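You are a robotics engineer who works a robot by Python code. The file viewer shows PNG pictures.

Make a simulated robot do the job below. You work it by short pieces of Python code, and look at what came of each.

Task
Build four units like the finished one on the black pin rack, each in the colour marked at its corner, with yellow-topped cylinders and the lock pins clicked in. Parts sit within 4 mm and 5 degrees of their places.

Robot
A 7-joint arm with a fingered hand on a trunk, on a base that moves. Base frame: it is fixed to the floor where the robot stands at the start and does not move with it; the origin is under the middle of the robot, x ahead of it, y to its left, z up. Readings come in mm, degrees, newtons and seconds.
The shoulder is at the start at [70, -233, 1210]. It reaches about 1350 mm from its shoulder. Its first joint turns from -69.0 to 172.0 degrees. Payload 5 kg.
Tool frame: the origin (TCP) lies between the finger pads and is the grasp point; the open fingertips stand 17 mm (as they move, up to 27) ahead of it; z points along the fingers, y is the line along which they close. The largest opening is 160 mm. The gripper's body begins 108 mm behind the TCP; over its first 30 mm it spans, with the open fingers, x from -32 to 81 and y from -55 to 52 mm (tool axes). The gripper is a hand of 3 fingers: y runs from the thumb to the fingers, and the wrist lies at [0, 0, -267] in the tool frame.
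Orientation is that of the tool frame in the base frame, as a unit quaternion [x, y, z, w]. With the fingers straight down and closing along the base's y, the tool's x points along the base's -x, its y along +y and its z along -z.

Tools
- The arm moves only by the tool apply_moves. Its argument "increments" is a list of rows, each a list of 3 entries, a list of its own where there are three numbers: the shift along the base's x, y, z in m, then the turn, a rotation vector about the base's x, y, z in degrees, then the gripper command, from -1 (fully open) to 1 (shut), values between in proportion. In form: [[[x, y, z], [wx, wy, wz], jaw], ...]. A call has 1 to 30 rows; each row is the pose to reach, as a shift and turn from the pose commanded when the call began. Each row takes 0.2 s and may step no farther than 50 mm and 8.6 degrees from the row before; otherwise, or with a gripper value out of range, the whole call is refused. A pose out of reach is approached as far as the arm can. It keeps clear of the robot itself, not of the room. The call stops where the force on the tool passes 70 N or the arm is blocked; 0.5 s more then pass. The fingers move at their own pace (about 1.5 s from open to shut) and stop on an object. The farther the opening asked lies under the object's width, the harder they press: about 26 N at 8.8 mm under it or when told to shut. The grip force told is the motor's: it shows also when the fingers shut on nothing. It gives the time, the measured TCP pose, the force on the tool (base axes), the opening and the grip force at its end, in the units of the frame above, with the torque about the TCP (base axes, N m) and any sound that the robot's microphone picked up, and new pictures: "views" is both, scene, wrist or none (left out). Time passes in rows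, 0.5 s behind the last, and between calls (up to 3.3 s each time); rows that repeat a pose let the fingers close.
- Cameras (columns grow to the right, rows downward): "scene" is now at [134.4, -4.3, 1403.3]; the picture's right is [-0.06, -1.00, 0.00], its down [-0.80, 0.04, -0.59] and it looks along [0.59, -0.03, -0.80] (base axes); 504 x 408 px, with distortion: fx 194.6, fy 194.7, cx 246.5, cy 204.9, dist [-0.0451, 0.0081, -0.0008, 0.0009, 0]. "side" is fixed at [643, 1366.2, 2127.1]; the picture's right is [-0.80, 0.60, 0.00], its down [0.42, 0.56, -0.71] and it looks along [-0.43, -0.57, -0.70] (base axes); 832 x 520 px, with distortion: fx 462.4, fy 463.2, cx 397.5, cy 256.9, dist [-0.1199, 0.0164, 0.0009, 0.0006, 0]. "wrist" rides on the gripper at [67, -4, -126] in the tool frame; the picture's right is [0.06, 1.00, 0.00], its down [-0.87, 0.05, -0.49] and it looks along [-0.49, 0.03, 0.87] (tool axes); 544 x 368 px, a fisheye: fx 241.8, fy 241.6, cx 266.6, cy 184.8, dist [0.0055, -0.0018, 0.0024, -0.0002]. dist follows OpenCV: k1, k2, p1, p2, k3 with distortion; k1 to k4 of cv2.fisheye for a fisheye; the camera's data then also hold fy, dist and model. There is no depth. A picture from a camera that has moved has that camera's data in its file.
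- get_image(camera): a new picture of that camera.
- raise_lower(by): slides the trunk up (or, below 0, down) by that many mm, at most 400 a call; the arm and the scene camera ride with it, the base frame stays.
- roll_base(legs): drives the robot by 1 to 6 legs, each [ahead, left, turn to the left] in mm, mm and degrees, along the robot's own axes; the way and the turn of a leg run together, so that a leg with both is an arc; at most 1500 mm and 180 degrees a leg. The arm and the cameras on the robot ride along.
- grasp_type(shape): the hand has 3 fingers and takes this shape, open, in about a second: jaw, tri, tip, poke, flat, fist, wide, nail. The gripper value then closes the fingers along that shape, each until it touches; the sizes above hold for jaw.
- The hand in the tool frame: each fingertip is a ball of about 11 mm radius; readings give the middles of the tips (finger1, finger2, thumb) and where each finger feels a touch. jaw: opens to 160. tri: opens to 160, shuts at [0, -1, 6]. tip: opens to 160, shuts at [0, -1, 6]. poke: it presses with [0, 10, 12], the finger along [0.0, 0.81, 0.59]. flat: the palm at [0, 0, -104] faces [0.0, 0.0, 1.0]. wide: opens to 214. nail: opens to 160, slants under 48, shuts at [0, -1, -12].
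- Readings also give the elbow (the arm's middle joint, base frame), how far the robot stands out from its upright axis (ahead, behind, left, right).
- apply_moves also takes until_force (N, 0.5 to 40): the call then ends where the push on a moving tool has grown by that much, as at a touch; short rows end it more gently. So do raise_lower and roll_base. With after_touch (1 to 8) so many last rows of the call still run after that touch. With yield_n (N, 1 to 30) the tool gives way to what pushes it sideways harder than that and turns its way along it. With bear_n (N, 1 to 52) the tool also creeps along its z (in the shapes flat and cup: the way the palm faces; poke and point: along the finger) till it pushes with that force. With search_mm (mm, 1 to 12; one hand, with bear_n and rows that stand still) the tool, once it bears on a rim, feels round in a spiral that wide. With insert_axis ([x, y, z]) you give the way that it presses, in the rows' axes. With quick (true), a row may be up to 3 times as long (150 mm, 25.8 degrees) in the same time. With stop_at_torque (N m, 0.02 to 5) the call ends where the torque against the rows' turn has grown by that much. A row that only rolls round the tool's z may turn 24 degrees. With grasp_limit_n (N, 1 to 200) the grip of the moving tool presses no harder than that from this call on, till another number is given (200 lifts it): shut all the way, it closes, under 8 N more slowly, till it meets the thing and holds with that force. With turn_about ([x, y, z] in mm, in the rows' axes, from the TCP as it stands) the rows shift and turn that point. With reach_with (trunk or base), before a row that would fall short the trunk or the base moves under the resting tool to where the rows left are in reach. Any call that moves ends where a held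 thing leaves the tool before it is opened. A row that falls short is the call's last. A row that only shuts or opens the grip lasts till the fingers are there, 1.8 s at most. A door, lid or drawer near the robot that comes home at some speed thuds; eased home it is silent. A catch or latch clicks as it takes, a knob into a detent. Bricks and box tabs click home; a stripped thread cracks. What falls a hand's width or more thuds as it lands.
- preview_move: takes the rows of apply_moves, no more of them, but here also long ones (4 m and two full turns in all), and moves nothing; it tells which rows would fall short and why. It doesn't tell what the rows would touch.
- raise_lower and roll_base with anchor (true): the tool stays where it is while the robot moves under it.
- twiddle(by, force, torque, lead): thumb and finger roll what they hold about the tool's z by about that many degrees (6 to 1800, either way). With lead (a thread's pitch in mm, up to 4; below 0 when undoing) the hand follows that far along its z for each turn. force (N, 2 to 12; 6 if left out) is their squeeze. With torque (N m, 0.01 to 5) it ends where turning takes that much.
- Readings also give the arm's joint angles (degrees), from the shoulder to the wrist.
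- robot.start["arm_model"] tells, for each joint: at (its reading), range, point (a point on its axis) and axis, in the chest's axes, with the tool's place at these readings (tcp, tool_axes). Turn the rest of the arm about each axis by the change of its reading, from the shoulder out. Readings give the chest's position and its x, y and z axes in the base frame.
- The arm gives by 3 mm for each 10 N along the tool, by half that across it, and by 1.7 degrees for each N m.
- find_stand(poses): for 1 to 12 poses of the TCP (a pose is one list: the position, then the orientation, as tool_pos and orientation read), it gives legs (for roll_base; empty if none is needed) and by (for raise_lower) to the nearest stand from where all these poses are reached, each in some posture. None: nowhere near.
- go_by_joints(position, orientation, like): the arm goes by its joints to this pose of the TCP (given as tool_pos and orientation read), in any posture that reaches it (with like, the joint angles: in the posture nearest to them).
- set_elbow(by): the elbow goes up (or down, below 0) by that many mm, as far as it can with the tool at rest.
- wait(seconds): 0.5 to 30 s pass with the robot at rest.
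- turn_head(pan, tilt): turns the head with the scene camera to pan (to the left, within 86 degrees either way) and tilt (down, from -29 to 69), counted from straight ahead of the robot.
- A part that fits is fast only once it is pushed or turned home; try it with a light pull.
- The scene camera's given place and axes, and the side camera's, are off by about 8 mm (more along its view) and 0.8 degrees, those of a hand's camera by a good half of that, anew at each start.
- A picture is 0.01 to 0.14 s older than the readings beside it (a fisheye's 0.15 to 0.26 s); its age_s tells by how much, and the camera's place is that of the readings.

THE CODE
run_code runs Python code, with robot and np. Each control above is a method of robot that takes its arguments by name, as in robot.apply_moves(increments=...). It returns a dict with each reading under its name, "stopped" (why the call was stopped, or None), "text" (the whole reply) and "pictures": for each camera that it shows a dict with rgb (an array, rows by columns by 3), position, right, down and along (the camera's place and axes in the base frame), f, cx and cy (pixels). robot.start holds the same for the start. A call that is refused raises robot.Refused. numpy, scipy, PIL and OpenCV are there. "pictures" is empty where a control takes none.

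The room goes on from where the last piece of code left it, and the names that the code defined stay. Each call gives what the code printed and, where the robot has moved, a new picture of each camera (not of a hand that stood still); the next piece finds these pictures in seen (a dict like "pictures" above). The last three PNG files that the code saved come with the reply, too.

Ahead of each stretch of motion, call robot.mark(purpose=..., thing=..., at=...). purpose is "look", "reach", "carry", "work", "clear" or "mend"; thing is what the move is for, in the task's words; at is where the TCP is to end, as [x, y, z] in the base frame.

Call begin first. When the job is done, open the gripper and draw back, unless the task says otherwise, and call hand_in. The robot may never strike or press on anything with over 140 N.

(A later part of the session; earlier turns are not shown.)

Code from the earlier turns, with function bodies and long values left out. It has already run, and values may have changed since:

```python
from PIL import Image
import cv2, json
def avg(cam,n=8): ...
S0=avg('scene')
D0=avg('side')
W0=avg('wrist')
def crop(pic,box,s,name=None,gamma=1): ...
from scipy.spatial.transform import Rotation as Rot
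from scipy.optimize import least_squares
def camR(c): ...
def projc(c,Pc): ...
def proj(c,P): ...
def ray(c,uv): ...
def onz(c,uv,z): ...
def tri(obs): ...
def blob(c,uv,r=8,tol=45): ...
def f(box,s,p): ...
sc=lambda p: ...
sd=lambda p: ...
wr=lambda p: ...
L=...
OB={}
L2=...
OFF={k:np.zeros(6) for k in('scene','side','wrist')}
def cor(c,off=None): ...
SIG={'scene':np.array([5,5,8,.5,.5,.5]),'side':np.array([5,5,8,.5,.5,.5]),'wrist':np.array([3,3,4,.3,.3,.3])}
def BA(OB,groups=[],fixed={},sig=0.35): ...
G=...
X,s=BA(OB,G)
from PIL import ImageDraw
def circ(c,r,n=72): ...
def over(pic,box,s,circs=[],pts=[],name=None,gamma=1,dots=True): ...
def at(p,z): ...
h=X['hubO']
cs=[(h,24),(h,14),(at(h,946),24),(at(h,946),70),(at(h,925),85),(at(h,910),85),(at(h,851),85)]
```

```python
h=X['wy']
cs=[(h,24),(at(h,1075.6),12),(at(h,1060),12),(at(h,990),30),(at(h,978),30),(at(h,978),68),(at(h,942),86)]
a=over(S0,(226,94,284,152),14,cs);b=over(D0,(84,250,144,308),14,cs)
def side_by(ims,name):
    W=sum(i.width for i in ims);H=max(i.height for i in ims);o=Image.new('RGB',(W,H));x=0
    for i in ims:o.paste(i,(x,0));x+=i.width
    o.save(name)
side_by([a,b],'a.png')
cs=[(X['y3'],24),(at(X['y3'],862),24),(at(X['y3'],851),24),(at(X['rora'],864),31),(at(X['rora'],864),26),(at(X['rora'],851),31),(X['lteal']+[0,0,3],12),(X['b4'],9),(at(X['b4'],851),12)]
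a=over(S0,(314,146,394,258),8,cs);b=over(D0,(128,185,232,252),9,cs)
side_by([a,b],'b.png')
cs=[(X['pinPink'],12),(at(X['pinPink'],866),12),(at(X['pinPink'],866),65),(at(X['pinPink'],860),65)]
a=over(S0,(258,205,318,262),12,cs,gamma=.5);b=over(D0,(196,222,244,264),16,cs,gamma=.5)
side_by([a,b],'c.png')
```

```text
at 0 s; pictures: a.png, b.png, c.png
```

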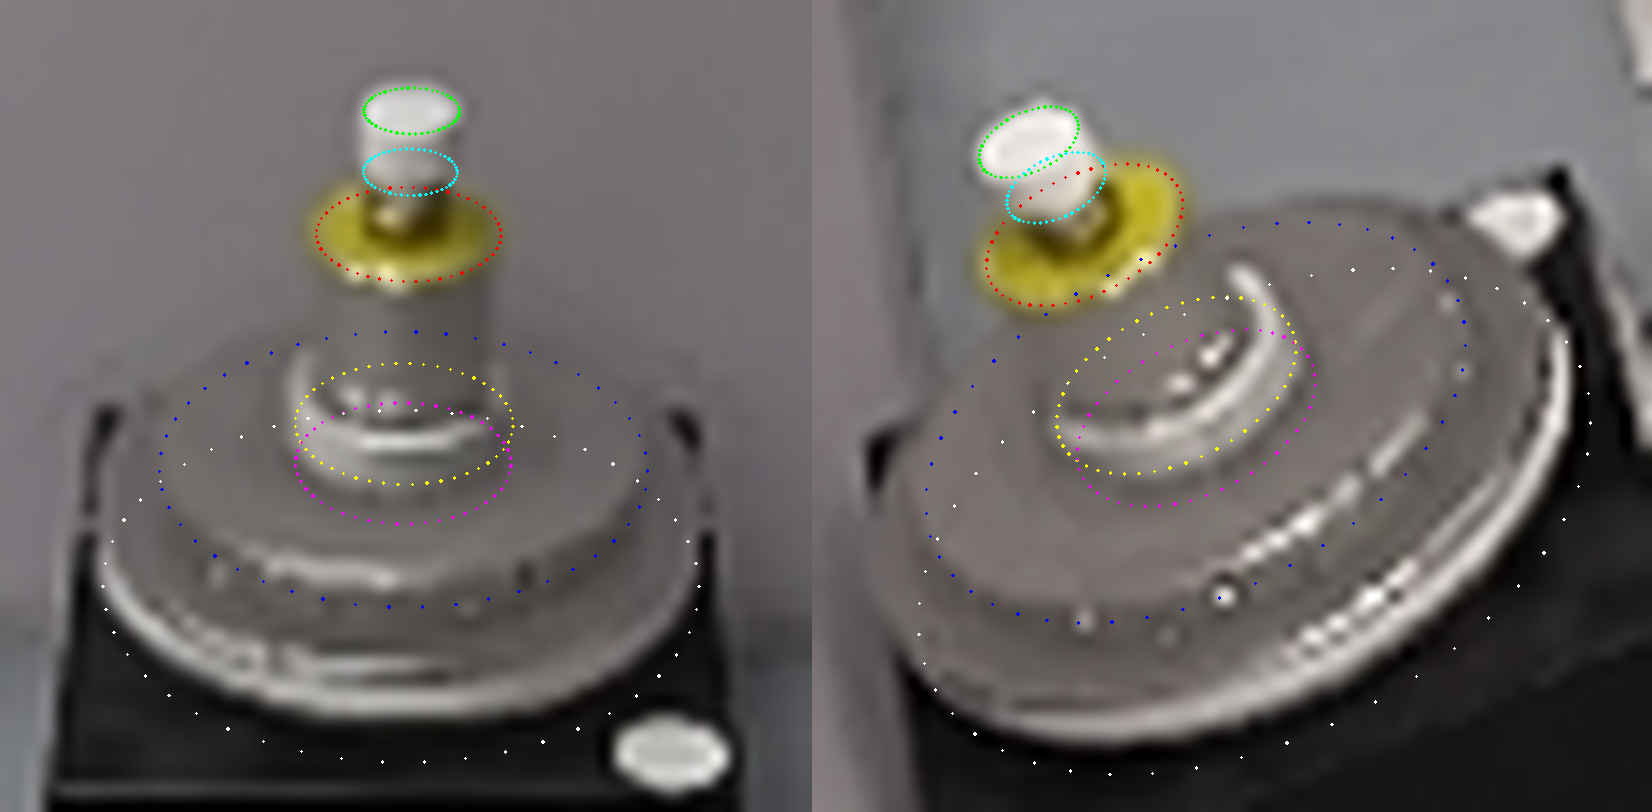

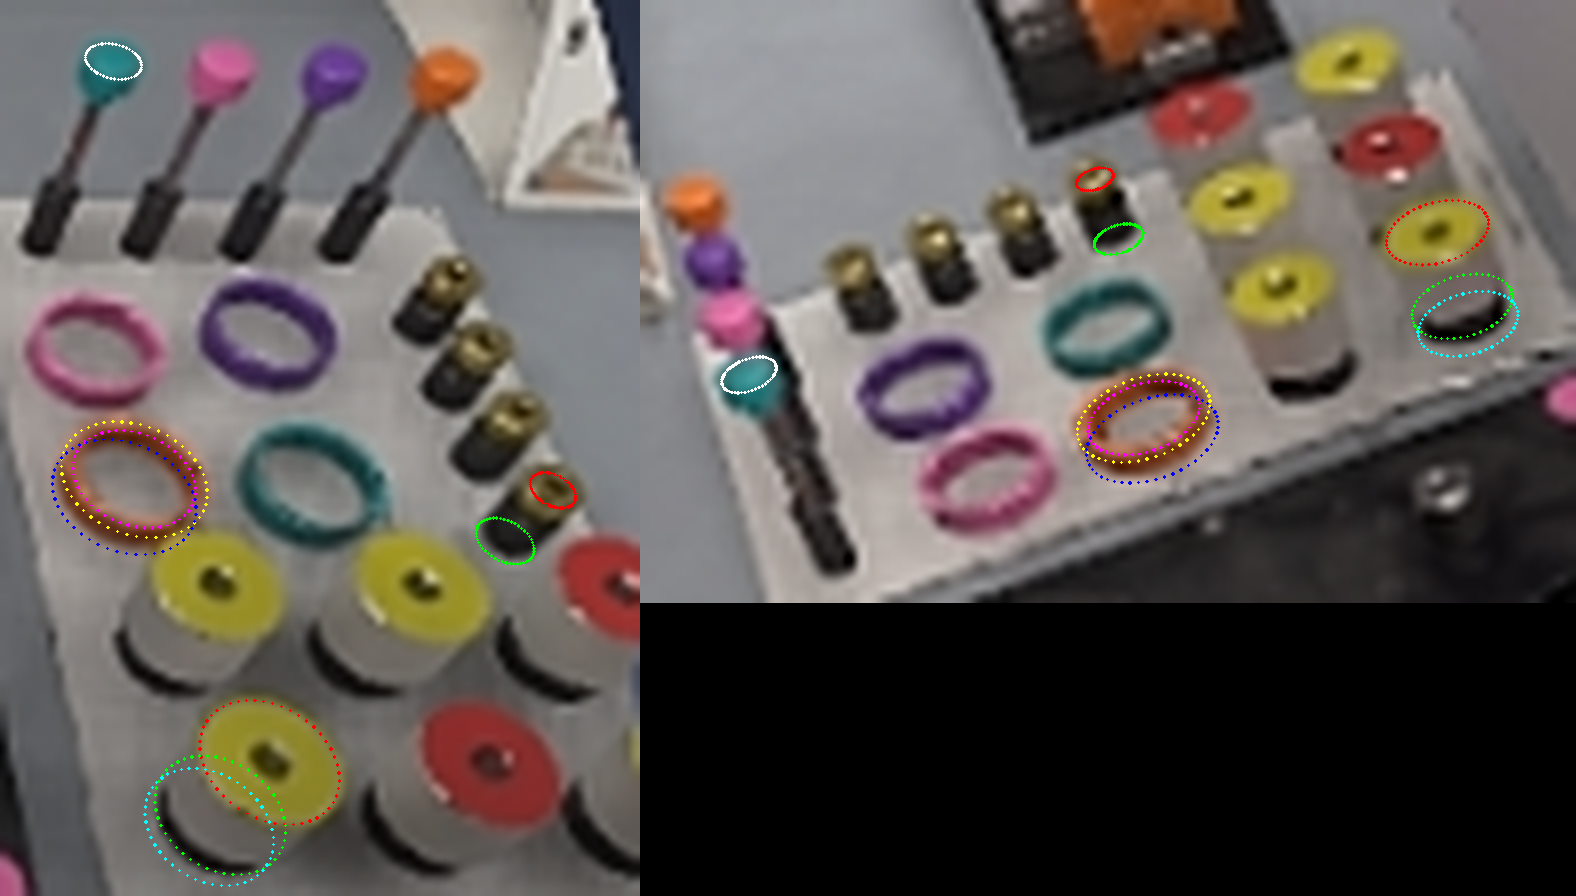

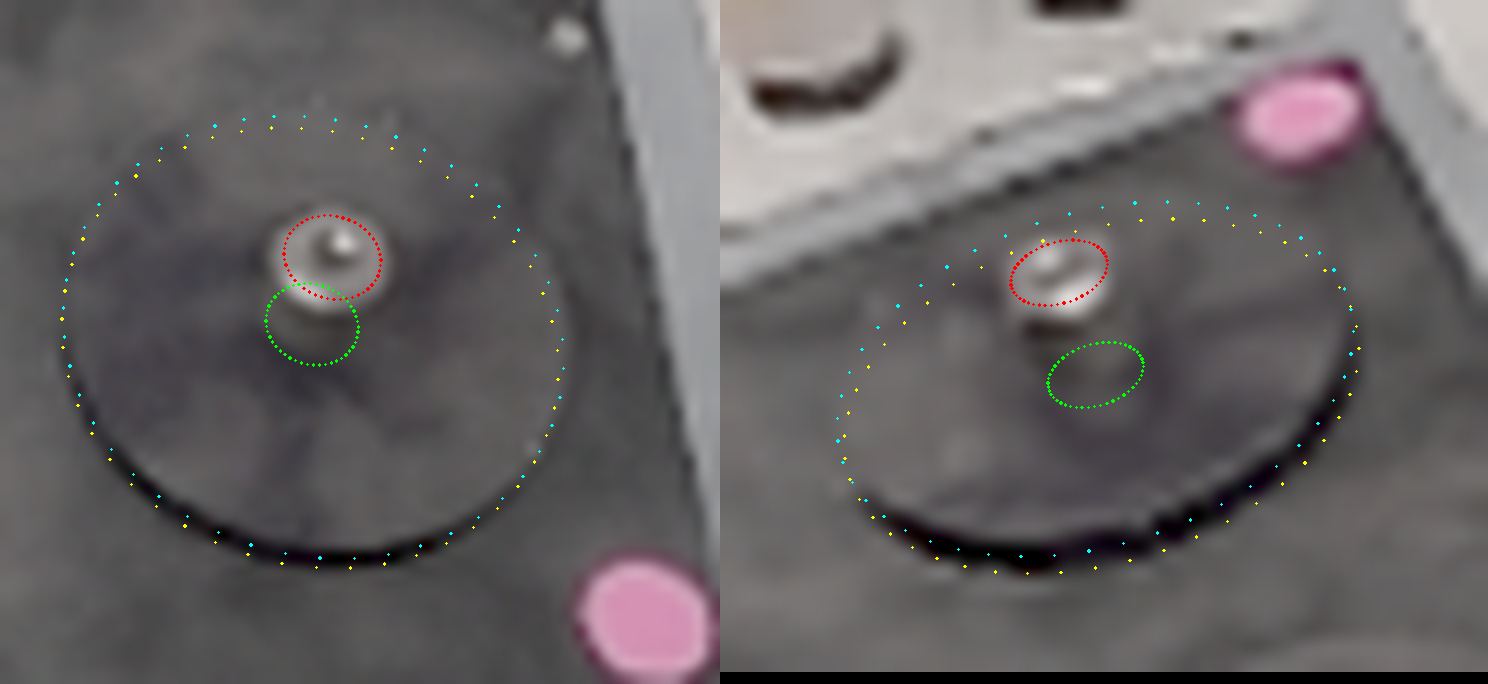

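```python
def Rdown(yaw): return Rot.from_euler('z',yaw,degrees=True)*Rot.from_quat([0,1,0,0])
def pose(p,yaw): return [float(v) for v in p]+[float(v) for v in Rdown(yaw).as_quat()]
for yaw in (0,45,90,-45,-90):
    ps=[pose(p,yaw) for p in [(462,292,970),(667,276,910),(611,-145,1090),(433,62,930),(417,-130,1090),(356,-296,905),(344,-456,905),(356,-296,1040),(648,-458,1080),(476,-469,890),(510,-309,870),(417,-130,930)]]
    r=robot.find_stand(poses=ps);print(yaw,r['text'])
r=robot.preview_move(increments=[[[.14,-.063,-.2],[0,0,0],0],[[.29,-.5,-.2],[0,0,0],0],[[.11,-.29,-.26],[0,0,0],0],[[.095,-.485,-.26],[0,0,0],0],[[.033,-.65,-.285],[0,0,0],0]])
print(r)
```

```text
0 legs: [[-150.0, 75.0, 0.0]]
by: 0.0
45 legs: [[-150.0, 75.0, 0.0]]
by: 0.0
90 legs: [[-150.0, 75.0, 0.0]]
by: 0.0
-45 legs: [[-150.0, 75.0, 0.0]]
by: 0.0
-90 legs: [[-75.0, 150.0, 0.0]]
by: 0.0
{'stopped': None, 'text': 'would fall short: row 4, 5 (row 4: joint 4 at its end (1 is at the shoulder); short by 103.0 mm and 0.0 degrees; the last pose is in reach with the trunk moved by 250.0 mm; with reach_with the robot looks for a place from which the rows are in reach)\nfingertips at the last pose, as now bent (base frame): [[341.0, -205.0, 901.0], [371.0, -205.0, 901.0], [356.0, -387.0, 903.0]]', 'would fall short': 'row 4, 5 (row 4: joint 4 at its end (1 is at the shoulder); short by 103.0 mm and 0.0 degrees; the last pose is in reach with the trunk moved by 250.0 mm; with reach_with the robot looks for a place from which the rows are in reach)', 'fingertips at the last pose, as now bent (base frame)': [[341.0, -205.0, 901.0], [371.0, -205.0, 901.0], [356.0, -387.0, 903.0]], 'pictures': {}}
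at 0 s; pictures: scene, wrist, side
```

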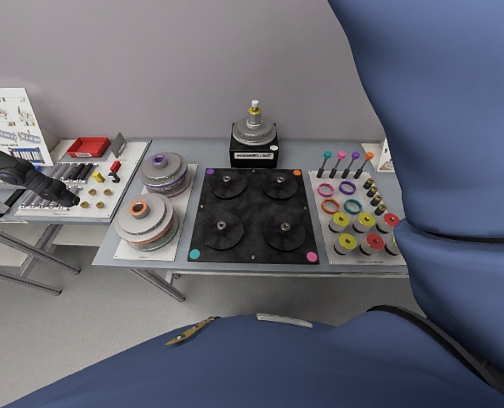

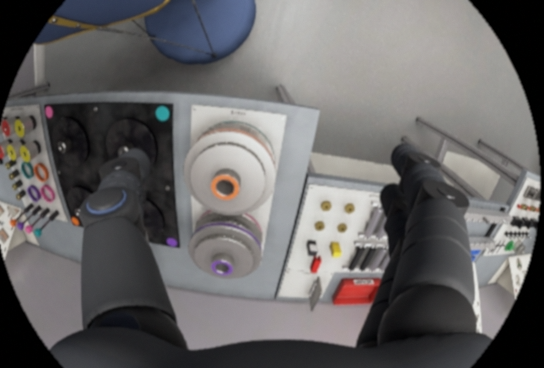

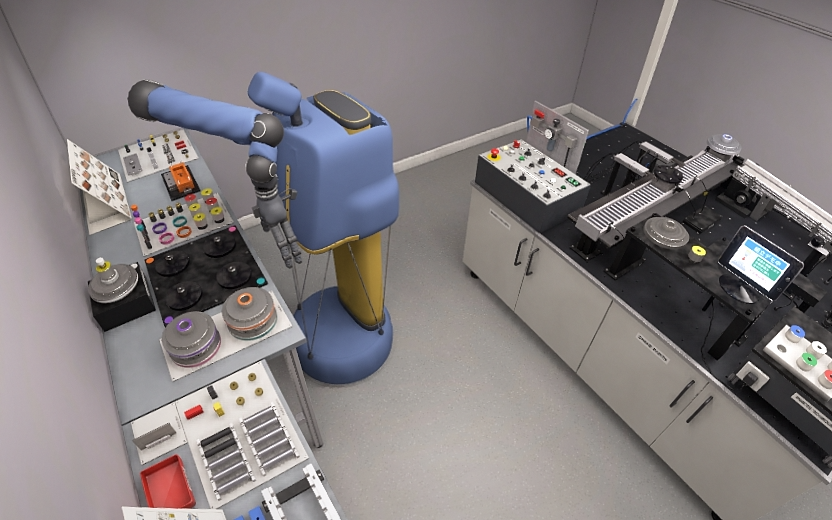

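```python
AM=robot.start['arm_model'];q0=np.array(AM['at']);PT=np.array(AM['point']);AX=np.array(AM['axis']);AX/=np.linalg.norm(AX,axis=1)[:,None];RG=np.array(AM['range'])
def fk(q):
    R=np.eye(3);t=np.zeros(3);pts=[]
    for i in range(7):
        pts.append(R@PT[i]+t)
        Ri=Rot.from_rotvec(AX[i]*np.radians(q[i]-q0[i])).as_matrix()
        t=R@(PT[i]-Ri@PT[i])+t;R=R@Ri
    return R@np.array(AM['tcp'])+t,R@np.array(AM['tool_axes']).T,pts
mid=RG.mean(1);half=(RG[:,1]-RG[:,0])/2
def ik(p,yaw,chest,qi):
    Rt=Rdown(yaw).as_matrix()
    def r(q):
        a,R,_=fk(q);return np.r_[a+chest-p,300*Rot.from_matrix(R@Rt.T).as_rotvec(),.5*((q-mid)/half)**3]
    s=least_squares(r,np.clip(qi,RG[:,0]+.1,RG[:,1]-.1),bounds=(RG[:,0],RG[:,1]));return s.x,np.linalg.norm(s.fun[:6]),fk(s.x)[2][3]+chest
np.set_printoptions(precision=0)
for ch in [(-150,75,1209),(-200,50,1209),(-150,50,1330)]:
    print(ch);q=q0
    for p,yaw in [((462,292,970),0),((667,276,910),0),((611,-145,1090),0),((433,62,930),0),((417,-130,1100),0),((356,-296,905),0),((356,-296,1040),0),((344,-456,905),0),((648,-458,1100),0),((648,-458,1100),90),((648,-458,1100),-90),((417,-130,1100),90),((417,-130,1100),-90)]:
        q,e,el=ik(np.array(p),yaw,np.array(ch),q);print(p,yaw,q,round(e,1),el)
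np.set_printoptions(precision=1)
```

```text
(-150, 75, 1209)
(462, 292, 970) 0 [ 121.   -1. -112.  103.  -61.   26.  105.] 0.0 [ 401. -109. 1491.]
(667, 276, 910) 0 [ 112.   -5. -120.   75.  -64.   29.   81.] 0.0 [ 439.  -75. 1400.]
(611, -145, 1090) 0 [ 134.   31. -129.  102.  -70.   33.   63.] 0.0 [ 286. -427. 1539.]
(433, 62, 930) 0 [ 120.   21. -117.  124.  -62.   16.  100.] 0.0 [ 387. -327. 1468.]
(417, -130, 1100) 0 [ 141.   41. -122.  129.  -71.   32.   82.] 0.0 [ 207. -505. 1544.]
(356, -296, 905) 0 [ 127.   65. -127.  137.  -77.    8.   68.] 0.0 [ 140. -655. 1351.]
(356, -296, 1040) 0 [ 146.   62. -130.  136.  -81.   24.   67.] 0.0 [  98. -641. 1436.]
(344, -456, 905) 0 [ 147.   79. -147.  128.  -84.    7.   44.] 10.9 [  13. -705. 1301.]
(648, -458, 1100) 0 [ 137.   45. -143.   84.  -78.   33.   28.] 0.0 [ 220. -536. 1496.]
(648, -458, 1100) 90 [ 137.   45. -143.   84.  -78.   33.  -62.] 0.0 [ 220. -536. 1496.]
(648, -458, 1100) -90 [ 137.   45. -142.   84.  -79.   33.  117.] 0.0 [ 220. -537. 1494.]
(417, -130, 1100) 90 [ 141.   41. -122.  129.  -71.   32.   -8.] 0.0 [ 207. -505. 1545.]
(417, -130, 1100) -90 [ 140.   42. -120.  129.  -72.   32.  172.] 0.0 [ 210. -508. 1538.]
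(-200, 50, 1209)
(462, 292, 970) 0 [ 120.   -4. -113.   94.  -62.   28.  100.] 0.0 [ 354. -105. 1479.]
(667, 276, 910) 0 [ 110.  -11. -123.   62.  -66.   34.   74.] 0.0 [ 386.  -47. 1376.]
(611, -145, 1090) 0 [ 132.   26. -130.   94.  -69.   35.   61.] 0.0 [ 267. -406. 1537.]
(433, 62, 930) 0 [ 119.   18. -117.  116.  -62.   18.   96.] 0.0 [ 348. -324. 1464.]
(417, -130, 1100) 0 [ 139.   37. -123.  122.  -69.   32.   80.] 0.0 [ 188. -492. 1553.]
(356, -296, 905) 0 [ 125.   59. -127.  131.  -74.    9.   68.] 0.0 [ 138. -649. 1372.]
(356, -296, 1040) 0 [ 142.   56. -130.  130.  -78.   24.   67.] 0.0 [  92. -634. 1461.]
(344, -456, 905) 0 [ 131.   75. -131.  124.  -84.    8.   46.] 0.0 [  10. -719. 1304.]
(648, -458, 1100) 0 [ 133.   39. -142.   77.  -77.   36.   27.] 0.0 [ 215. -518. 1498.]
(648, -458, 1100) 90 [ 133.   39. -142.   77.  -77.   36.  -63.] 0.0 [ 215. -518. 1498.]
(648, -458, 1100) -90 [ 133.   39. -142.   77.  -78.   36.  117.] 0.0 [ 215. -520. 1496.]
(417, -130, 1100) 90 [ 139.   37. -123.  122.  -69.   32.  -10.] 0.0 [ 188. -492. 1553.]
(417, -130, 1100) -90 [ 138.   37. -121.  122.  -71.   32.  170.] 0.0 [ 193. -497. 1544.]
(-150, 50, 1330)
(462, 292, 970) 0 [ 110.   -5. -113.  100.  -62.   16.  104.] 0.0 [ 444. -100. 1508.]
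(667, 276, 910) 0 [ 101.   -8. -118.   69.  -66.   20.   78.] 0.0 [ 462.  -76. 1417.]
(611, -145, 1090) 0 [ 123.   32. -126.  104.  -67.   23.   68.] 0.0 [ 340. -457. 1580.]
(433, 62, 930) 0 [ 108.   17. -118.  121.  -62.    4.  100.] 0.0 [ 440. -317. 1488.]
(417, -130, 1100) 0 [ 128.   40. -121.  131.  -68.   19.   88.] 0.0 [ 283. -517. 1598.]
(356, -296, 905) 0 [ 107.   63. -122.  134.  -72.   -6.   69.] 0.0 [ 196. -667. 1397.]
(356, -296, 1040) 0 [ 128.   62. -127.  138.  -76.   10.   72.] 0.0 [ 159. -664. 1494.]
(344, -456, 905) 0 [  99.   82. -109.  127.  -81.   -5.   45.] 0.0 [  30. -734. 1336.]
(648, -458, 1100) 0 [ 126.   49. -134.   89.  -75.   23.   34.] 0.0 [ 244. -591. 1538.]
(648, -458, 1100) 90 [ 126.   49. -134.   89.  -75.   23.  -56.] 0.0 [ 244. -591. 1538.]
(648, -458, 1100) -90 [ 126.   50. -133.   89.  -76.   23.  124.] 0.0 [ 244. -593. 1535.]
(417, -130, 1100) 90 [ 128.   40. -121.  131.  -67.   19.   -2.] 0.0 [ 283. -516. 1598.]
(417, -130, 1100) -90 [ 112.   45. -100.  129.  -84.   17.  172.] 15.8 [ 311. -553. 1485.]
at 0 s; pictures: none, as the robot has not moved
```

```python
tests=[((462,292,1020),0),((667,276,910),0),((667,276,1030),0),((433,62,930),0),((417,-130,1100),0),((417,-130,930),0),((356,-296,905),0),((356,-296,1020),0),((344,-456,905),0),((344,-456,1000),0),((648,-458,1100),0),((476,-469,890),0)]
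for cx in(-180,-220,-260):
  for cy in(-30,30):
    for cz in(1209,1290):
        q=q0;qs=[];es=[]
        for p,yaw in tests:
            q,e,el=ik(np.array(p),yaw,np.array([cx,cy,cz]),q);qs.append(q);es.append(e)
        qs=np.array(qs);print(cx,cy,cz,np.minimum(qs-RG[:,0],RG[:,1]-qs).min(0),round(max(es),1))
print(onz(cor(D0),[(465,268),(560,350),(740,515)],0))
```

```text
-180 -30 1209 [27.2  2.7  7.9  8.3  0.2 64.5 69.8] 0.0
-180 -30 1290 [39.8  3.9 12.5  8.2  2.7 73.5 70.5] 0.0
-180 30 1209 [16.6 10.   1.7  9.5  0.  70.  70.3] 0.0
-180 30 1290 [34.  11.1 10.9  9.3  0.  78.  70. ] 0.0
-220 -30 1209 [29.4  0.   7.1 13.6  2.6 59.6 74.4] 5.3
-220 -30 1290 [40.9  0.  12.  13.5  4.8 71.3 75.2] 0.6
-220 30 1209 [24.5  6.3  5.1 14.7  0.  64.5 75. ] 0.0
-220 30 1290 [39.6  7.8 10.5 14.6  1.  73.4 74.6] 0.0
-260 -30 1209 [31.7  0.   5.1 19.   4.6 54.9 78.9] 20.2
-260 -30 1290 [41.7  0.  10.7 18.8  6.6 63.6 79.7] 16.8
-260 30 1209 [29.3  1.6  3.7 20.1  1.3 55.  79.7] 0.0
-260 30 1290 [40.6  3.   9.7 19.9  3.5 64.8 79.4] 0.0
[[-930.6   -6.2    0. ]
 [-929.5  773.5    0. ]
 [-898.9 1890.5    0. ]]
at 0 s; pictures: none, as the robot has not moved
```

```python
robot.mark(purpose="reach",thing="orange disc",at=[323,355,1192])
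r=robot.roll_base(legs=[[-210,0,0]],anchor=True);print(r['text'])
r=robot.raise_lower(by=90,anchor=True);print(r['text'])
last=r
```

```text
clock: 4.7
tool_pos: [322.5, 356.4, 1192.7]
orientation: [-0.002, 1.0, 0.0, -0.002]
force: [-0.3, -0.5, 0.8]
torque: [0.03, 0.01, -0.02]
finger_gap: 160.0
grasp_force: 0.0
shape: jaw
fingertips: [[15.0, 90.1, 7.2], [-15.8, 89.9, 6.4], [0.0, -92.9, 4.9]]
joint angles: [128.4, -11.8, -89.3, 86.4, -84.2, 37.8, 100.5]
elbow: [283.2, -83.0, 1550.3]
trunk travel left (down, up): [-600.0, 340.0]
robot x, y, heading: [-213.8, 1.8, 0.3]
stands out: [594.0, 280.0, 456.0, 315.0]
chest position: [-207.1, -0.0, 1210.4]
chest axes: [[1.0, 0.0054, -0.0036], [-0.0054, 1.0, 0.0], [0.0036, 0.0, 1.0]]
head pan, tilt: [-3.2, 53.4]
clock: 6.7
tool_pos: [322.9, 356.8, 1192.3]
orientation: [-0.002, 1.0, 0.0, -0.002]
force: [-0.2, 0.9, -0.1]
torque: [-0.01, 0.02, -0.02]
finger_gap: 160.0
grasp_force: 0.1
shape: jaw
fingertips: [[15.0, 90.1, 7.2], [-15.8, 89.9, 6.4], [0.0, -92.9, 4.9]]
joint angles: [122.5, -12.0, -92.0, 91.6, -79.5, 31.4, 106.0]
elbow: [316.0, -74.7, 1588.8]
trunk travel left (down, up): [-690.0, 250.0]
robot x, y, heading: [-213.7, 1.8, 0.3]
stands out: [625.0, 280.0, 457.0, 315.0]
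chest position: [-205.4, -0.7, 1296.8]
chest axes: [[1.0, 0.0054, -0.0041], [-0.0054, 1.0, 0.0], [0.0041, 0.0, 1.0]]
head pan, tilt: [-3.2, 53.4]
at 7 s; pictures: scene, wrist, side
```

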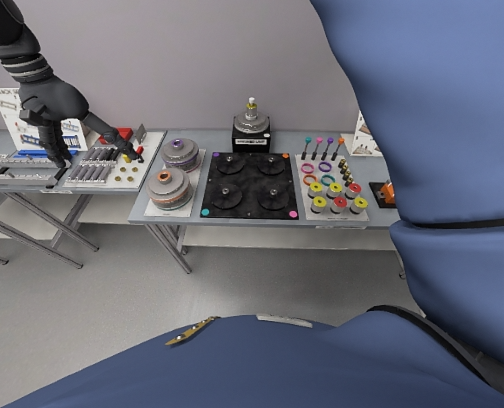

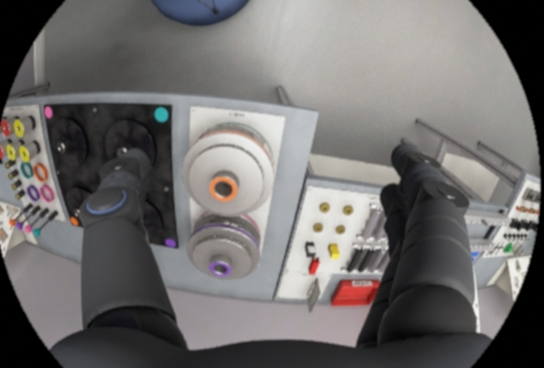

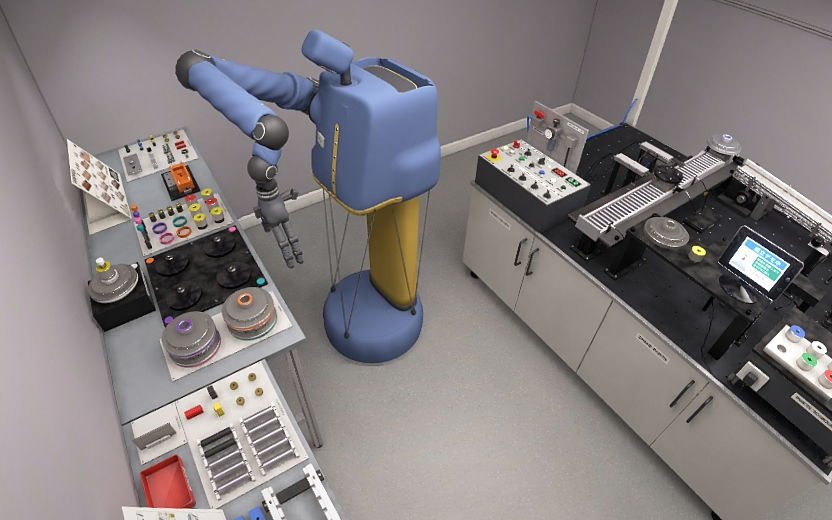

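```python
from scipy.interpolate import CubicSpline
LOG=[]
def keep(r):
    global last
    last=r;LOG.append({k:v for k,v in r.items() if k!='pictures'});return r
def cur(): return np.array(last['tool_pos'],float),Rot.from_quat(last['orientation'])
def jw(w): return float(np.clip(1-2*w/160,-1,1))
GRIP=[-1.0]
def show(r=None):
    r=r or last
    print('stop:',r['stopped'],'| pos',r['tool_pos'],'rot',np.round((Rot.from_quat(r['orientation'])*Rdown(0).inv()).as_rotvec(degrees=True),2).tolist(),'F',r['force'],'T',r['torque'],'gap',r['finger_gap'],'gf',r['grasp_force'],'\n   tips',r['fingertips'],'q',r['joint angles'])
    known=('clock','tool_pos','orientation','force:','torque:','finger_gap','grasp_force','shape','fingertips','joint angles','elbow','trunk travel','robot x','stands out','chest','head pan')
    for l in r['text'].split('\n'):
        if not l.startswith(known): print('   >',l)
def smooth(pts,rad=40):
    pts=[np.array(p,float) for p in pts];out=[pts[0]]
    for i in range(1,len(pts)-1):
        a,b,c=pts[i-1],pts[i],pts[i+1];la=np.linalg.norm(b-a);lc=np.linalg.norm(c-b)
        if la<1e-6 or lc<1e-6: continue
        ra=min(rad,la*.5);rc=min(rad,lc*.5);p0=b+(a-b)/la*ra;p1=b+(c-b)/lc*rc
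        for t in np.linspace(0,1,12): out.append((1-t)**2*p0+2*t*(1-t)*b+t*t*p1)
    out.append(pts[-1]);return np.array(out)
def plan(wps,yaw=None,grip=None,vmax=42,acc=14,rad=40,gwin=(0,.7),rwin=(0.1,.9),Rend=None,hold=0):
    p0,R0=cur();P=smooth([p0]+list(wps),rad);s=np.r_[0,np.cumsum(np.linalg.norm(np.diff(P,axis=0),axis=1))];Ln=s[-1]
    Rt=Rend if Rend is not None else (Rdown(yaw) if yaw is not None else R0)
    rv=(Rt*R0.inv()).as_rotvec(degrees=True)
    for n in range(1,31):
        v=np.array([min(vmax,acc*(i+.6),acc*(n-i-.4)) for i in range(n)])
        if v.sum()<Ln and n<30: continue
        ss=np.cumsum(v)/v.sum();fr=np.clip((ss-rwin[0])/(rwin[1]-rwin[0]),0,1)
        if np.max(np.diff(np.r_[0,fr]))*np.linalg.norm(rv)<8.2: break
    g0=GRIP[0];g1=g0 if grip is None else grip;rows=[]
    for k,u in enumerate(ss):
        p=np.array([np.interp(u*Ln,s,P[:,j]) for j in range(3)]);gf=np.clip((u-gwin[0])/(gwin[1]-gwin[0]),0,1)
        rows.append([((p-p0)/1000).tolist(),(rv*fr[k]).tolist(),float(g0+(g1-g0)*gf)])
    rows+= [rows[-1]]*hold
    return rows
def run(rows,**kw):
    r=robot.apply_moves(increments=rows,**kw);GRIP[0]=rows[-1][2];keep(r);show(r);return r
def go(wps,yaw=None,grip=None,kw={},**k): return run(plan(wps,yaw,grip,**k),**kw)
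PICS={}
def snap(name,cam='wrist',n=4):
    p=avg(cam,n);p['cam']=cam;p['tool']=cur();p['tips']=last['fingertips'];PICS[name]=p;return p
W1=snap('W1');S1=snap('S1','scene')
robot.mark(purpose="reach",thing="orange disc",at=[462,292,1030])
go([(440,302,1085),(462,292,1030)],yaw=0,grip=jw(84))
W2=snap('W2');crop(W2,(0,0,544,368),2.5,'a.png')
```

```text
stop: None | pos [457.8, 292.2, 1032.6] rot [0.0, 0.11, 0.23] F [0.7, 0.9, 0.3] T [0.01, 0.01, -0.02] gap 83.7 gf 0.0 
   tips [[15.2, 51.6, 5.5], [-15.1, 51.3, 5.8], [-0.2, -54.7, 5.0]] q [116.9, -8.8, -112.1, 89.2, -63.9, 26.8, 99.1]
   > joints allow a turn about the tool's z of: [80.0, -140.0]
at 10 s; pictures: scene, wrist, side, a.png
```

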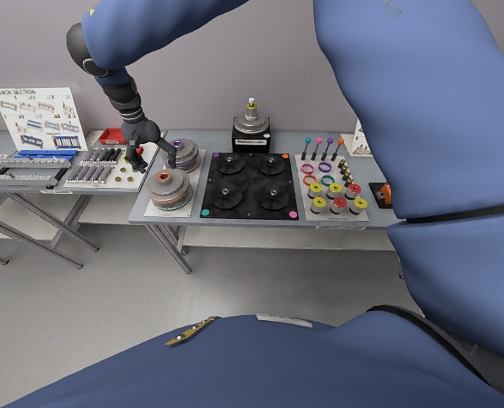

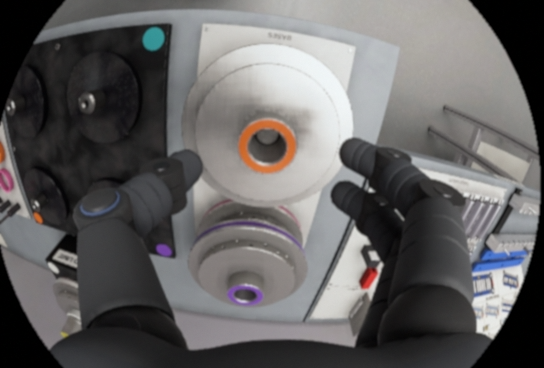

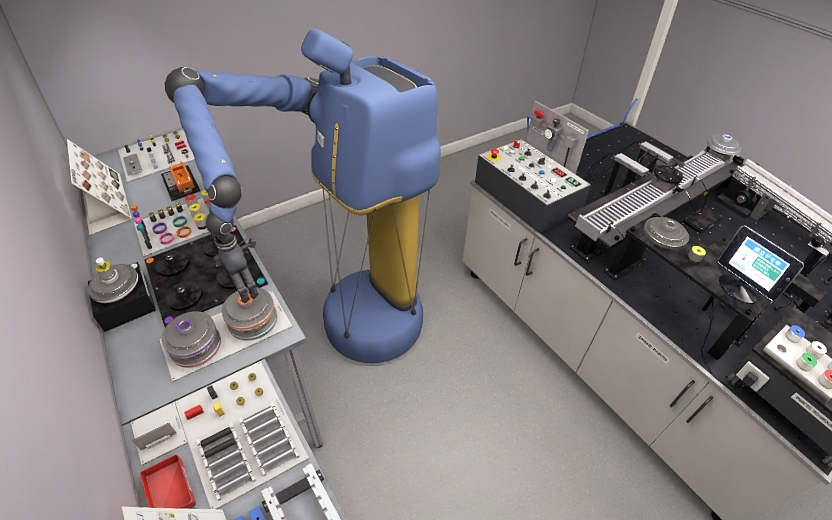

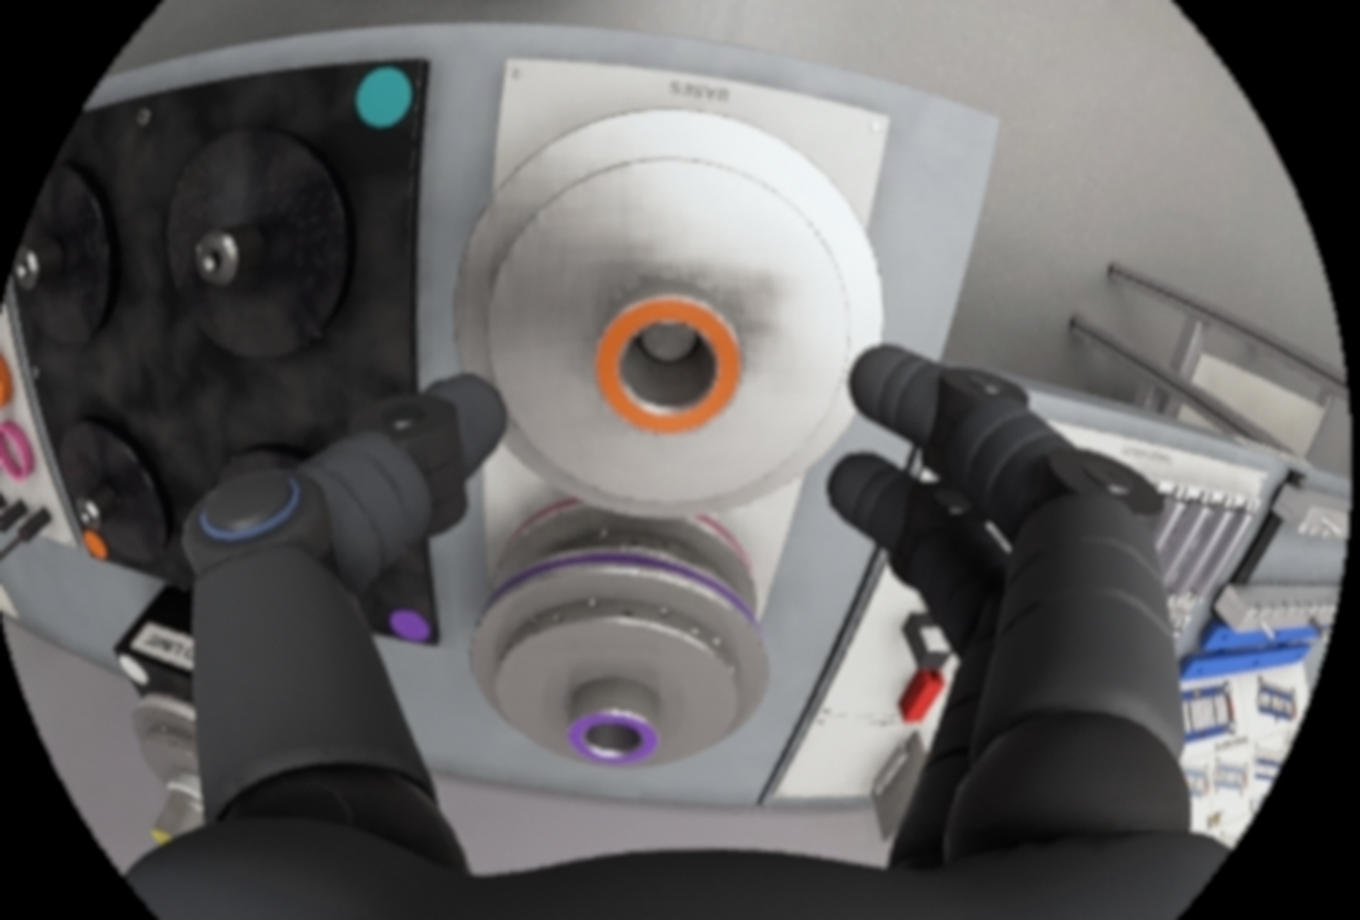

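```python
from scipy.ndimage import map_coordinates
def samp(pic,uv):
    a=pic['rgb'].astype(float);return np.stack([map_coordinates(a[...,k],[uv[:,1],uv[:,0]],order=1,mode='nearest') for k in range(3)],1)
def fitc(pic,P,r,w=3.,it=4,mask=None,fixr=False,feat=None,sign=0,n=72,verbose=False,minc=12):
    """fit a level circle (centre xy, radius) at height P[2] to colour edges; w: search half width in px"""
    c=cor(pic);P=np.array(P,float)
    for _ in range(it):
        th=np.linspace(0,2*np.pi,n,endpoint=False)
        if mask is not None: th=th[mask(np.degrees(th))]
        d=np.c_[np.cos(th),np.sin(th),0*th];tg=np.c_[-np.sin(th),np.cos(th),0*th]
        uv=proj(c,P+r*d);t=proj(c,P+r*d+.1*tg)-uv;t/=np.linalg.norm(t,axis=1)[:,None];nr=np.c_[t[:,1],-t[:,0]]
        o=proj(c,P+(r+.1)*d)-uv;nr*=np.sign((nr*o).sum(1))[:,None]
        ts=np.arange(-w,w+.01,.25);E=[];Wt=[]
        for a,b in zip(uv,nr):
            col=samp(pic,a+ts[:,None]*b)
            if feat is not None:
                g=np.gradient(feat(col));g=np.abs(g) if sign==0 else np.maximum(g*sign,0)
            else: g=np.linalg.norm(np.gradient(col,axis=0),axis=1)
            g=np.convolve(g,np.ones(5)/5,'same');k=g.argmax();gg=np.maximum(g-.55*g[k],0)
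            lo=k;hi=k
            while lo>0 and gg[lo-1]>0: lo-=1
            while hi<len(g)-1 and gg[hi+1]>0: hi+=1
            if g[k]*4<minc/3 or gg[lo:hi+1].sum()<=0: continue
            E.append(a+b*(gg[lo:hi+1]@ts[lo:hi+1])/gg[lo:hi+1].sum());Wt.append(g[k])
        E=np.array(E);Q=onz(c,E,P[2])[:,:2];Wt=np.sqrt(np.array(Wt)/np.median(Wt)).clip(0,1.2)
        s=least_squares(lambda x:Wt*(np.hypot(*(Q-x[:2]).T)-(r if fixr else x[2])),[P[0],P[1],r],loss='cauchy',f_scale=.35)
        P[:2]=s.x[:2];r=r if fixr else s.x[2]
    rms=np.median(np.abs(s.fun))
    if verbose: print('fit',P,round(r,2),'n',len(E),'med',round(rms,2))
    return P,r,proj(c,P)[0]
sat=lambda c:(c.max(1)-c.min(1))
def seed(pic,uv,z): return onz(cor(pic),uv,z)
print(W2['position'],cur()[0]+cur()[1].apply([67,-4,-126]),W2['age_s'])
for k in ['hubO','hubP','dteal','dpur','dora','pinTeal','pinPink','pinOra']: print(k,proj(cor(W2),X[k])*2.5+.75)
for nm,pic in(('W0',W0),('W1',W1),('W2',W2)):
    print(nm)
    for k,rr in (('hubO',24.5),('hubP',24.5),('dteal',15),('dpur',15),('dora',15),('dpink',15)):
        try: print(k,end=' ');fitc(pic,X[k],rr,feat=sat,sign=-1,verbose=True)
        except Exception as e: print(e)
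pp,RR=W2['tool']
im=crop(W2,(150,110,400,240),5);d=ImageDraw.Draw(im);c=cor(W2)
def ballout(c,Pw,rad=11):
    v=Pw-c['position'];D=np.linalg.norm(v);v/=D;a=np.cross(v,[1,0,0]);a/=np.linalg.norm(a);b=np.cross(v,a);t=np.linspace(0,2*np.pi,40);al=np.arcsin(rad/D)
    return proj(c,c['position']+100*(np.cos(al)*v+np.sin(al)*(np.cos(t)[:,None]*a+np.sin(t)[:,None]*b)))
for t in W2['tips']:
    for u,v in (ballout(c,pp+RR.apply(t))-[150,110]+.5)*5-.5: d.ellipse([u-1.2,v-1.2,u+1.2,v+1.2],fill='red')
im.save('a.png')
```

```text
[ 391.3  289.  1157.3] [ 391.1  287.9 1158.7] 0.2
hubO [[665.8 370.1]]
hubP [[612.6 737.2]]
dteal [[382.2  99.8]]
dpur [[411.2 628.1]]
dora [[ 96.1 546.7]]
pinTeal [[217.3 261.8]]
pinPink [[ 26.4 270.6]]
pinOra [[ 90.6 517.2]]
W0
hubO fit [463.7 291.5 967.8] 23.98 n 72 med 0.21
hubP fit [668.8 275.3 967.9] 24.38 n 72 med 0.54
dteal fit [361.2 144.9 860.6] 15.56 n 72 med 0.09
dpur fit [707.8 117.  860.7] 15.3 n 72 med 0.25
dora fit [ 680.1 -227.7  860.7] 16.38 n 72 med 0.37
dpink fit [ 334.2 -200.3  860.7] 16.03 n 72 med 0.28
W1
hubO fit [464.3 291.5 967.8] 23.94 n 72 med 0.16
hubP fit [669.8 275.3 967.9] 24.27 n 72 med 0.44
dteal fit [361.8 145.  860.6] 15.57 n 72 med 0.1
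dpur fit [708.7 117.2 860.7] 15.26 n 72 med 0.25
dora fit [ 681.  -227.3  860.7] 16.2 n 72 med 0.37
dpink fit [ 334.8 -199.4  860.7] 16.52 n 72 med 0.24
W2
hubO fit [461.8 292.6 967.8] 23.58 n 72 med 0.07
hubP fit [668.9 275.8 967.9] 23.9 n 72 med 0.37
dteal fit [359.8 145.5 860.6] 15.45 n 72 med 0.04
dpur fit [706.6 117.  860.7] 15.58 n 72 med 0.14
dora fit [ 678.1 -227.6  860.7] 16.07 n 72 med 0.21
dpink numpy/_core/fromnumeric.py:3860: RuntimeWarning: Mean of empty slice.
  return _methods._mean(a, axis=axis, dtype=dtype,
numpy/_core/_methods.py:144: RuntimeWarning: invalid value encountered in scalar divide
  ret = ret.dtype.type(ret / rcount)
fit [ 334.3 -200.3  860.7] 15.0 n 0 med nan
at 10 s; pictures: a.png
```

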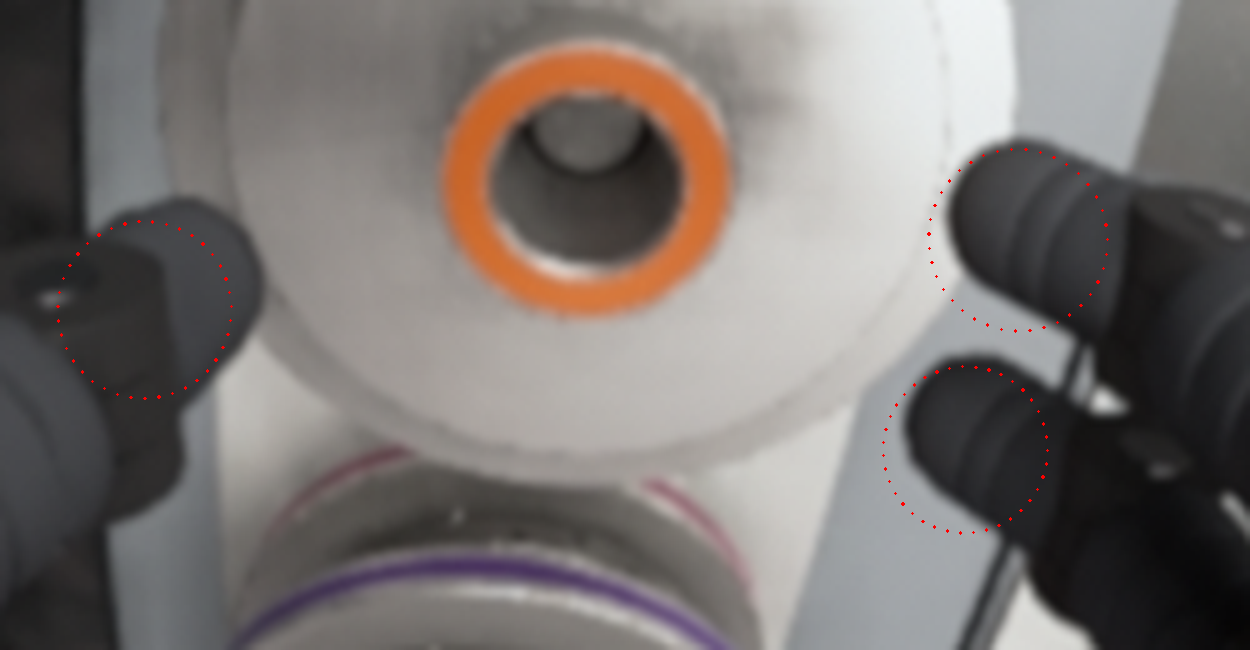

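```python
r=robot.get_image(camera='wrist');print(r['text'],[k for k in r])
for nm,pic,(pp,RR) in(('W0',W0,(np.array(robot.start['tool_pos']),Rot.from_quat(robot.start['orientation']))),('W1',W1,W1['tool']),('W2',W2,W2['tool'])):
    print(nm,RR.inv().apply(pic['position']-pp),np.round(RR.inv().apply(camR(pic)),4).tolist())
def fitball(pic,uv0,rpx,angs,w=4):
    c=dict(pic);c['position']=np.zeros(3);c['right'],c['down'],c['along']=np.eye(3)
    uv0=np.array(uv0,float)
    for it in range(3):
        E=[]
        for a in np.radians(np.arange(angs[0],angs[1],4)):
            b=np.array([np.cos(a),np.sin(a)]);ts=np.arange(rpx-w,rpx+w,.25);col=samp(pic,uv0+ts[:,None]*b).mean(1)
            g=np.maximum(np.gradient(col),0);gg=np.maximum(g-.5*g.max(),0)
            if g.max()>1: E.append(uv0+b*(gg@ts)/gg.sum())
        V=ray(c,np.array(E));v0=ray(c,uv0)[0]
        s=least_squares(lambda x:242*(np.arccos(V@ray(c,x[:2])[0])-x[2]),[*uv0,rpx/242],loss='cauchy',f_scale=.2)
        uv0=s.x[:2];rpx=s.x[2]*242
    return uv0,rpx,np.median(abs(s.fun))
print(fitball(W2,(150+1020/5,110+210/5),14.5,(130,290)))
print(fitball(W2,(150+975/5,110+425/5),14,(130,290)))
print(fitball(W2,(150+185/5,110+275/5),15.5,(-100,30)))
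for t in W2['tips']:
    Pw=W2['tool'][0]+W2['tool'][1].apply(t);print(proj(W2,Pw),np.linalg.norm(Pw-W2['position']))
crop(W1,(90,130,470,230),4,'a.png',gamma=.6)
```

```text
taken ['stopped', 'text', 'taken', 'pictures']
W0 [  65.7   -2.5 -126.2] [[0.0629, 0.998, 0.0012], [-0.8691, 0.0554, -0.4914], [-0.4905, 0.0299, 0.8709]]
W1 [  68.8   -2.6 -125. ] [[0.0642, 0.9979, 0.0005], [-0.8682, 0.0561, -0.493], [-0.492, 0.0312, 0.87]]
W2 [  66.8   -2.9 -124.6] [[0.0621, 0.9981, 0.0003], [-0.8698, 0.0543, -0.4905], [-0.4895, 0.0303, 0.8715]]
(array([354.7, 153.3]), np.float64(15.751433572666627), np.float64(0.06995400678235886))
(array([344.5, 194.8]), np.float64(14.16718876095798), np.float64(0.11038381449109824))
(array([185.1, 166.6]), np.float64(17.344135789997242), np.float64(0.11772969382894549))
[[351.1 158.5]] 150.16606913124016
[[340.5 200.2]] 163.21172512109524
[[177.3 171.8]] 154.76162192776312
at 10 s; pictures: a.png
```

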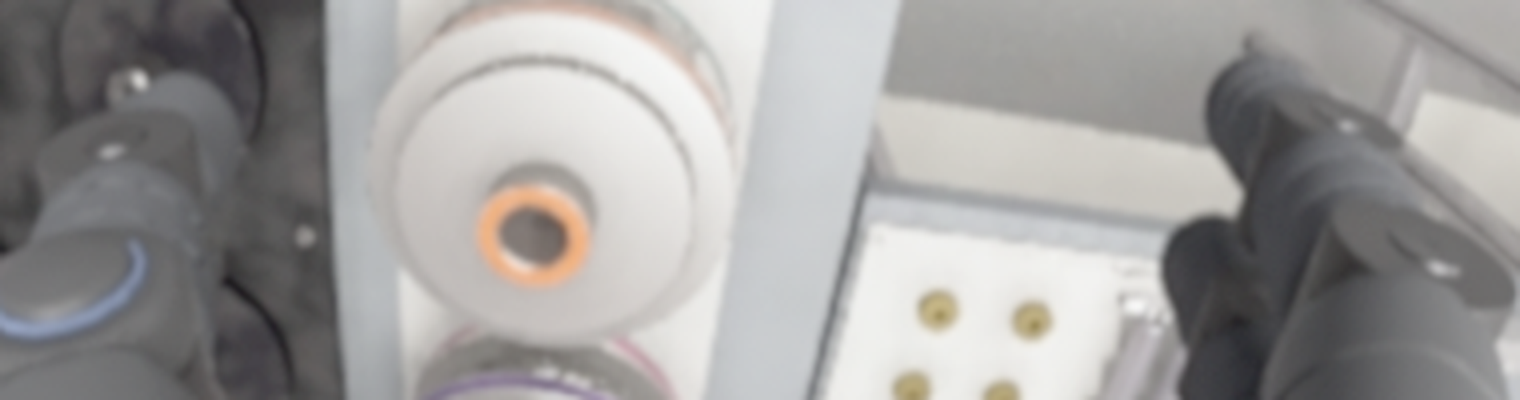

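```python
M0p=np.array([67.,-3.3,-125.7]);_m=np.array([[0.0631,0.998,0.0007],[-0.869,0.0553,-0.4916],[-0.4907,0.0305,0.8708]])
TC=dict(W2);TC['position']=M0p;TC['right'],TC['down'],TC['along']=_m   # wrist camera in tool frame (nominal)
def tcam(pic):
    d=dict(TC);d['rgb']=pic['rgb'];return d
TOBS=[(np.array(W2['tips'][0]),np.array([354.7,153.3]),1.5),(np.array(W2['tips'][1]),np.array([344.5,194.8]),1.5),(np.array(W2['tips'][2]),np.array([185.1,166.6]),1.1)]
def addpose(c,e):
    d=dict(c);d['position']=c['position']+e[:3];R=camR(c)@Rot.from_rotvec(np.radians(e[3:])).as_matrix().T;d['right'],d['down'],d['along']=R;return d
PE={}
_cor0=cor
def cor(c,off=None,pe=None):
    o=(OFF if off is None else off)[c['cam']];R=camR(c)
    R2=Rot.from_rotvec(np.radians(o[3:])).as_matrix()@R
    d=dict(c);d['position']=np.array(c['position'])+R.T@o[:3];d['right'],d['down'],d['along']=R2
    e=PE.get(id(c)) if pe is None else pe
    return d if e is None else addpose(d,e)
def BA(OB,groups=[],fixed={},sig=0.35,X0={}):
    names=[n for n in OB if len(OB[n])>1 or n in X0];cams=list(OFF);pics={}
    for i,n in enumerate(names):
        for o in OB[n]: pics.setdefault(id(o[0]),[o[0],[],[],[]]);e=pics[id(o[0])];e[1].append(i);e[2].append(o[1]);e[3].append(o[2] if len(o)>2 else sig)
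    pl=list(pics.values());npz=len(pl);nx=18+6*npz
    x0=np.r_[np.concatenate([OFF[k] for k in cams]),np.concatenate([PE.get(id(p[0]),np.zeros(6)) for p in pl]),np.concatenate([X0[n] if n in X0 else tri([(cor(o[0]),o[1]) for o in OB[n]])[0] for n in names])]
    ps=np.array([.7,.7,.7,.07,.07,.07]);gi=[[names.index(n) for n in g if n in names] for g in groups]
    def res(x):
        off={k:x[6*i:6*i+6] for i,k in enumerate(cams)};Xx=x[nx:].reshape(-1,3);r=[off[k]/SIG[k] for k in cams]
        for j,(c,ii,uv,s) in enumerate(pl):
            e=x[18+6*j:24+6*j];r.append(e/ps)
            r.append(((proj(cor(c,off,e),Xx[ii])-np.array(uv))/np.array(s)[:,None]).ravel())
        ct=cor(TC,off,np.zeros(6))
        r.append(((proj(ct,[t[0] for t in TOBS])-np.array([t[1] for t in TOBS]))/np.array([t[2] for t in TOBS])[:,None]).ravel())
        for g in gi:
            if g: z=Xx[g,2];r.append((z-z.mean())/.2)
        for n,(p,s) in fixed.items():
            if n in names: r.append((Xx[names.index(n)]-p)/s)
        return np.concatenate(r)
    s=least_squares(res,x0,loss='soft_l1',f_scale=2,max_nfev=25)
    for i,k in enumerate(cams): OFF[k]=s.x[6*i:6*i+6]
    for j,p in enumerate(pl): PE[id(p[0])]=s.x[18+6*j:24+6*j]
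    return dict(zip(names,s.x[nx:].reshape(-1,3))),s
RAD={'hubO':24,'hubP':24,'dteal':15.5,'dpur':15.5,'dora':15.5,'dpink':15.5}
def setob(k,pic,uv,s=.35): OB[k]=[o for o in OB.get(k,[]) if o[0] is not pic]+[(pic,np.array(uv,float),s)]
for pic in (W0,W1,W2,S0,S1,D0):
    for k in RAD:
        if pic is W2 and k=='dpink': continue
        if pic is D0 and k=='dpur': continue
        P_,r_,uv=fitc(pic,X[k],RAD[k],feat=sat,sign=-1,w=2.5 if pic['cam']=='wrist' else 1.75);setob(k,pic,uv,.25)
ims=[]
for k in('pinTeal','pinPink','pinOra'):
    u=proj(cor(W2),X[k])[0].round().astype(int);ims.append(over(W2,(u[0]-18,u[1]-18,u[0]+18,u[1]+18),12,[(X[k],4),(X[k]-[0,0,3],13.5)],gamma=.7))
side_by(ims,'a.png')
X,s=BA(OB,G,X0=X);np.set_printoptions(precision=2);print(OFF,s.cost,list(PE.values()));np.set_printoptions(precision=1)
for k in X: print(k,X[k],end=' ; ')
print([proj(cor(TC),t[0])[0]-t[1] for t in TOBS])
```

```text
{'scene': array([ 0.22, -5.22, -7.76,  0.44,  0.41, -0.16]), 'side': array([ 0.23, -0.81,  7.75,  0.32,  0.02,  0.14]), 'wrist': array([-2.67,  3.  , -1.94, -0.05,  0.29, -0.17])} 21.72933884208486 [array([-0.03, -0.04, -0.03,  0.01, -0.  ,  0.  ]), array([-0.22,  0.31, -0.01,  0.01, -0.02, -0.04]), array([-0.39,  0.17, -0.04, -0.  ,  0.03, -0.02]), array([ 0.64, -0.45, -0.02, -0.01, -0.01,  0.05]), array([-0.16,  0.18,  0.15,  0.04,  0.02,  0.02]), array([ 0.2 , -0.19, -0.05, -0.03, -0.01, -0.02])]
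dpur [706.5 115.4 865.9] ; dora [ 679.  -228.5  865.9] ; dteal [361.4 143.1 865.9] ; dpink [ 334.  -201.4  865.9] ; hubO [462.3 289.7 974.7] ; hubP [665.6 273.4 974.7] ; pinPink [ 416.9 -131.1  906.5] ; pinTeal [432.3  60.6 906.5] ; pinOra [ 609.8 -146.1  906.4] ; pinPur [624.4  46.1 906.5] ; y1 [ 428.9 -302.8  913. ] ; y2 [ 423.  -381.2  913. ] ; y3 [ 355.1 -296.3  913. ] ; r1 [ 417.3 -460.1  913. ] ; r2 [ 349.5 -376.6  913. ] ; lteal [ 657.2 -311.4  970.9] ; lpink [ 653.3 -361.4  970.9] ; lpur [ 649.4 -410.3  970.8] ; lora [ 645.9 -458.4  970.8] ; rpink [ 582.6 -315.4  868. ] ; rpur [ 589.1 -400.4  868. ] ; rora [ 508.8 -309.7  868. ] ; rteal [ 502.5 -389.2  868. ] ; b1 [ 593.4 -478.3  894.8] ; b4 [ 474.9 -469.2  894.8] ; wtop [ 818.8  -67.  1080.5] ; wy [ 819.4  -67.8 1048.8] ; wdot [ 735.  -135.4  947.1] ; mat1 [361.2 392.9 856.2] ; mat2 [346.4 203.8 856.2] ; [array([0.2, 0.2]), array([ 0.2, -0.1]), array([-0.5,  0.2])]
at 10 s; pictures: a.png
```

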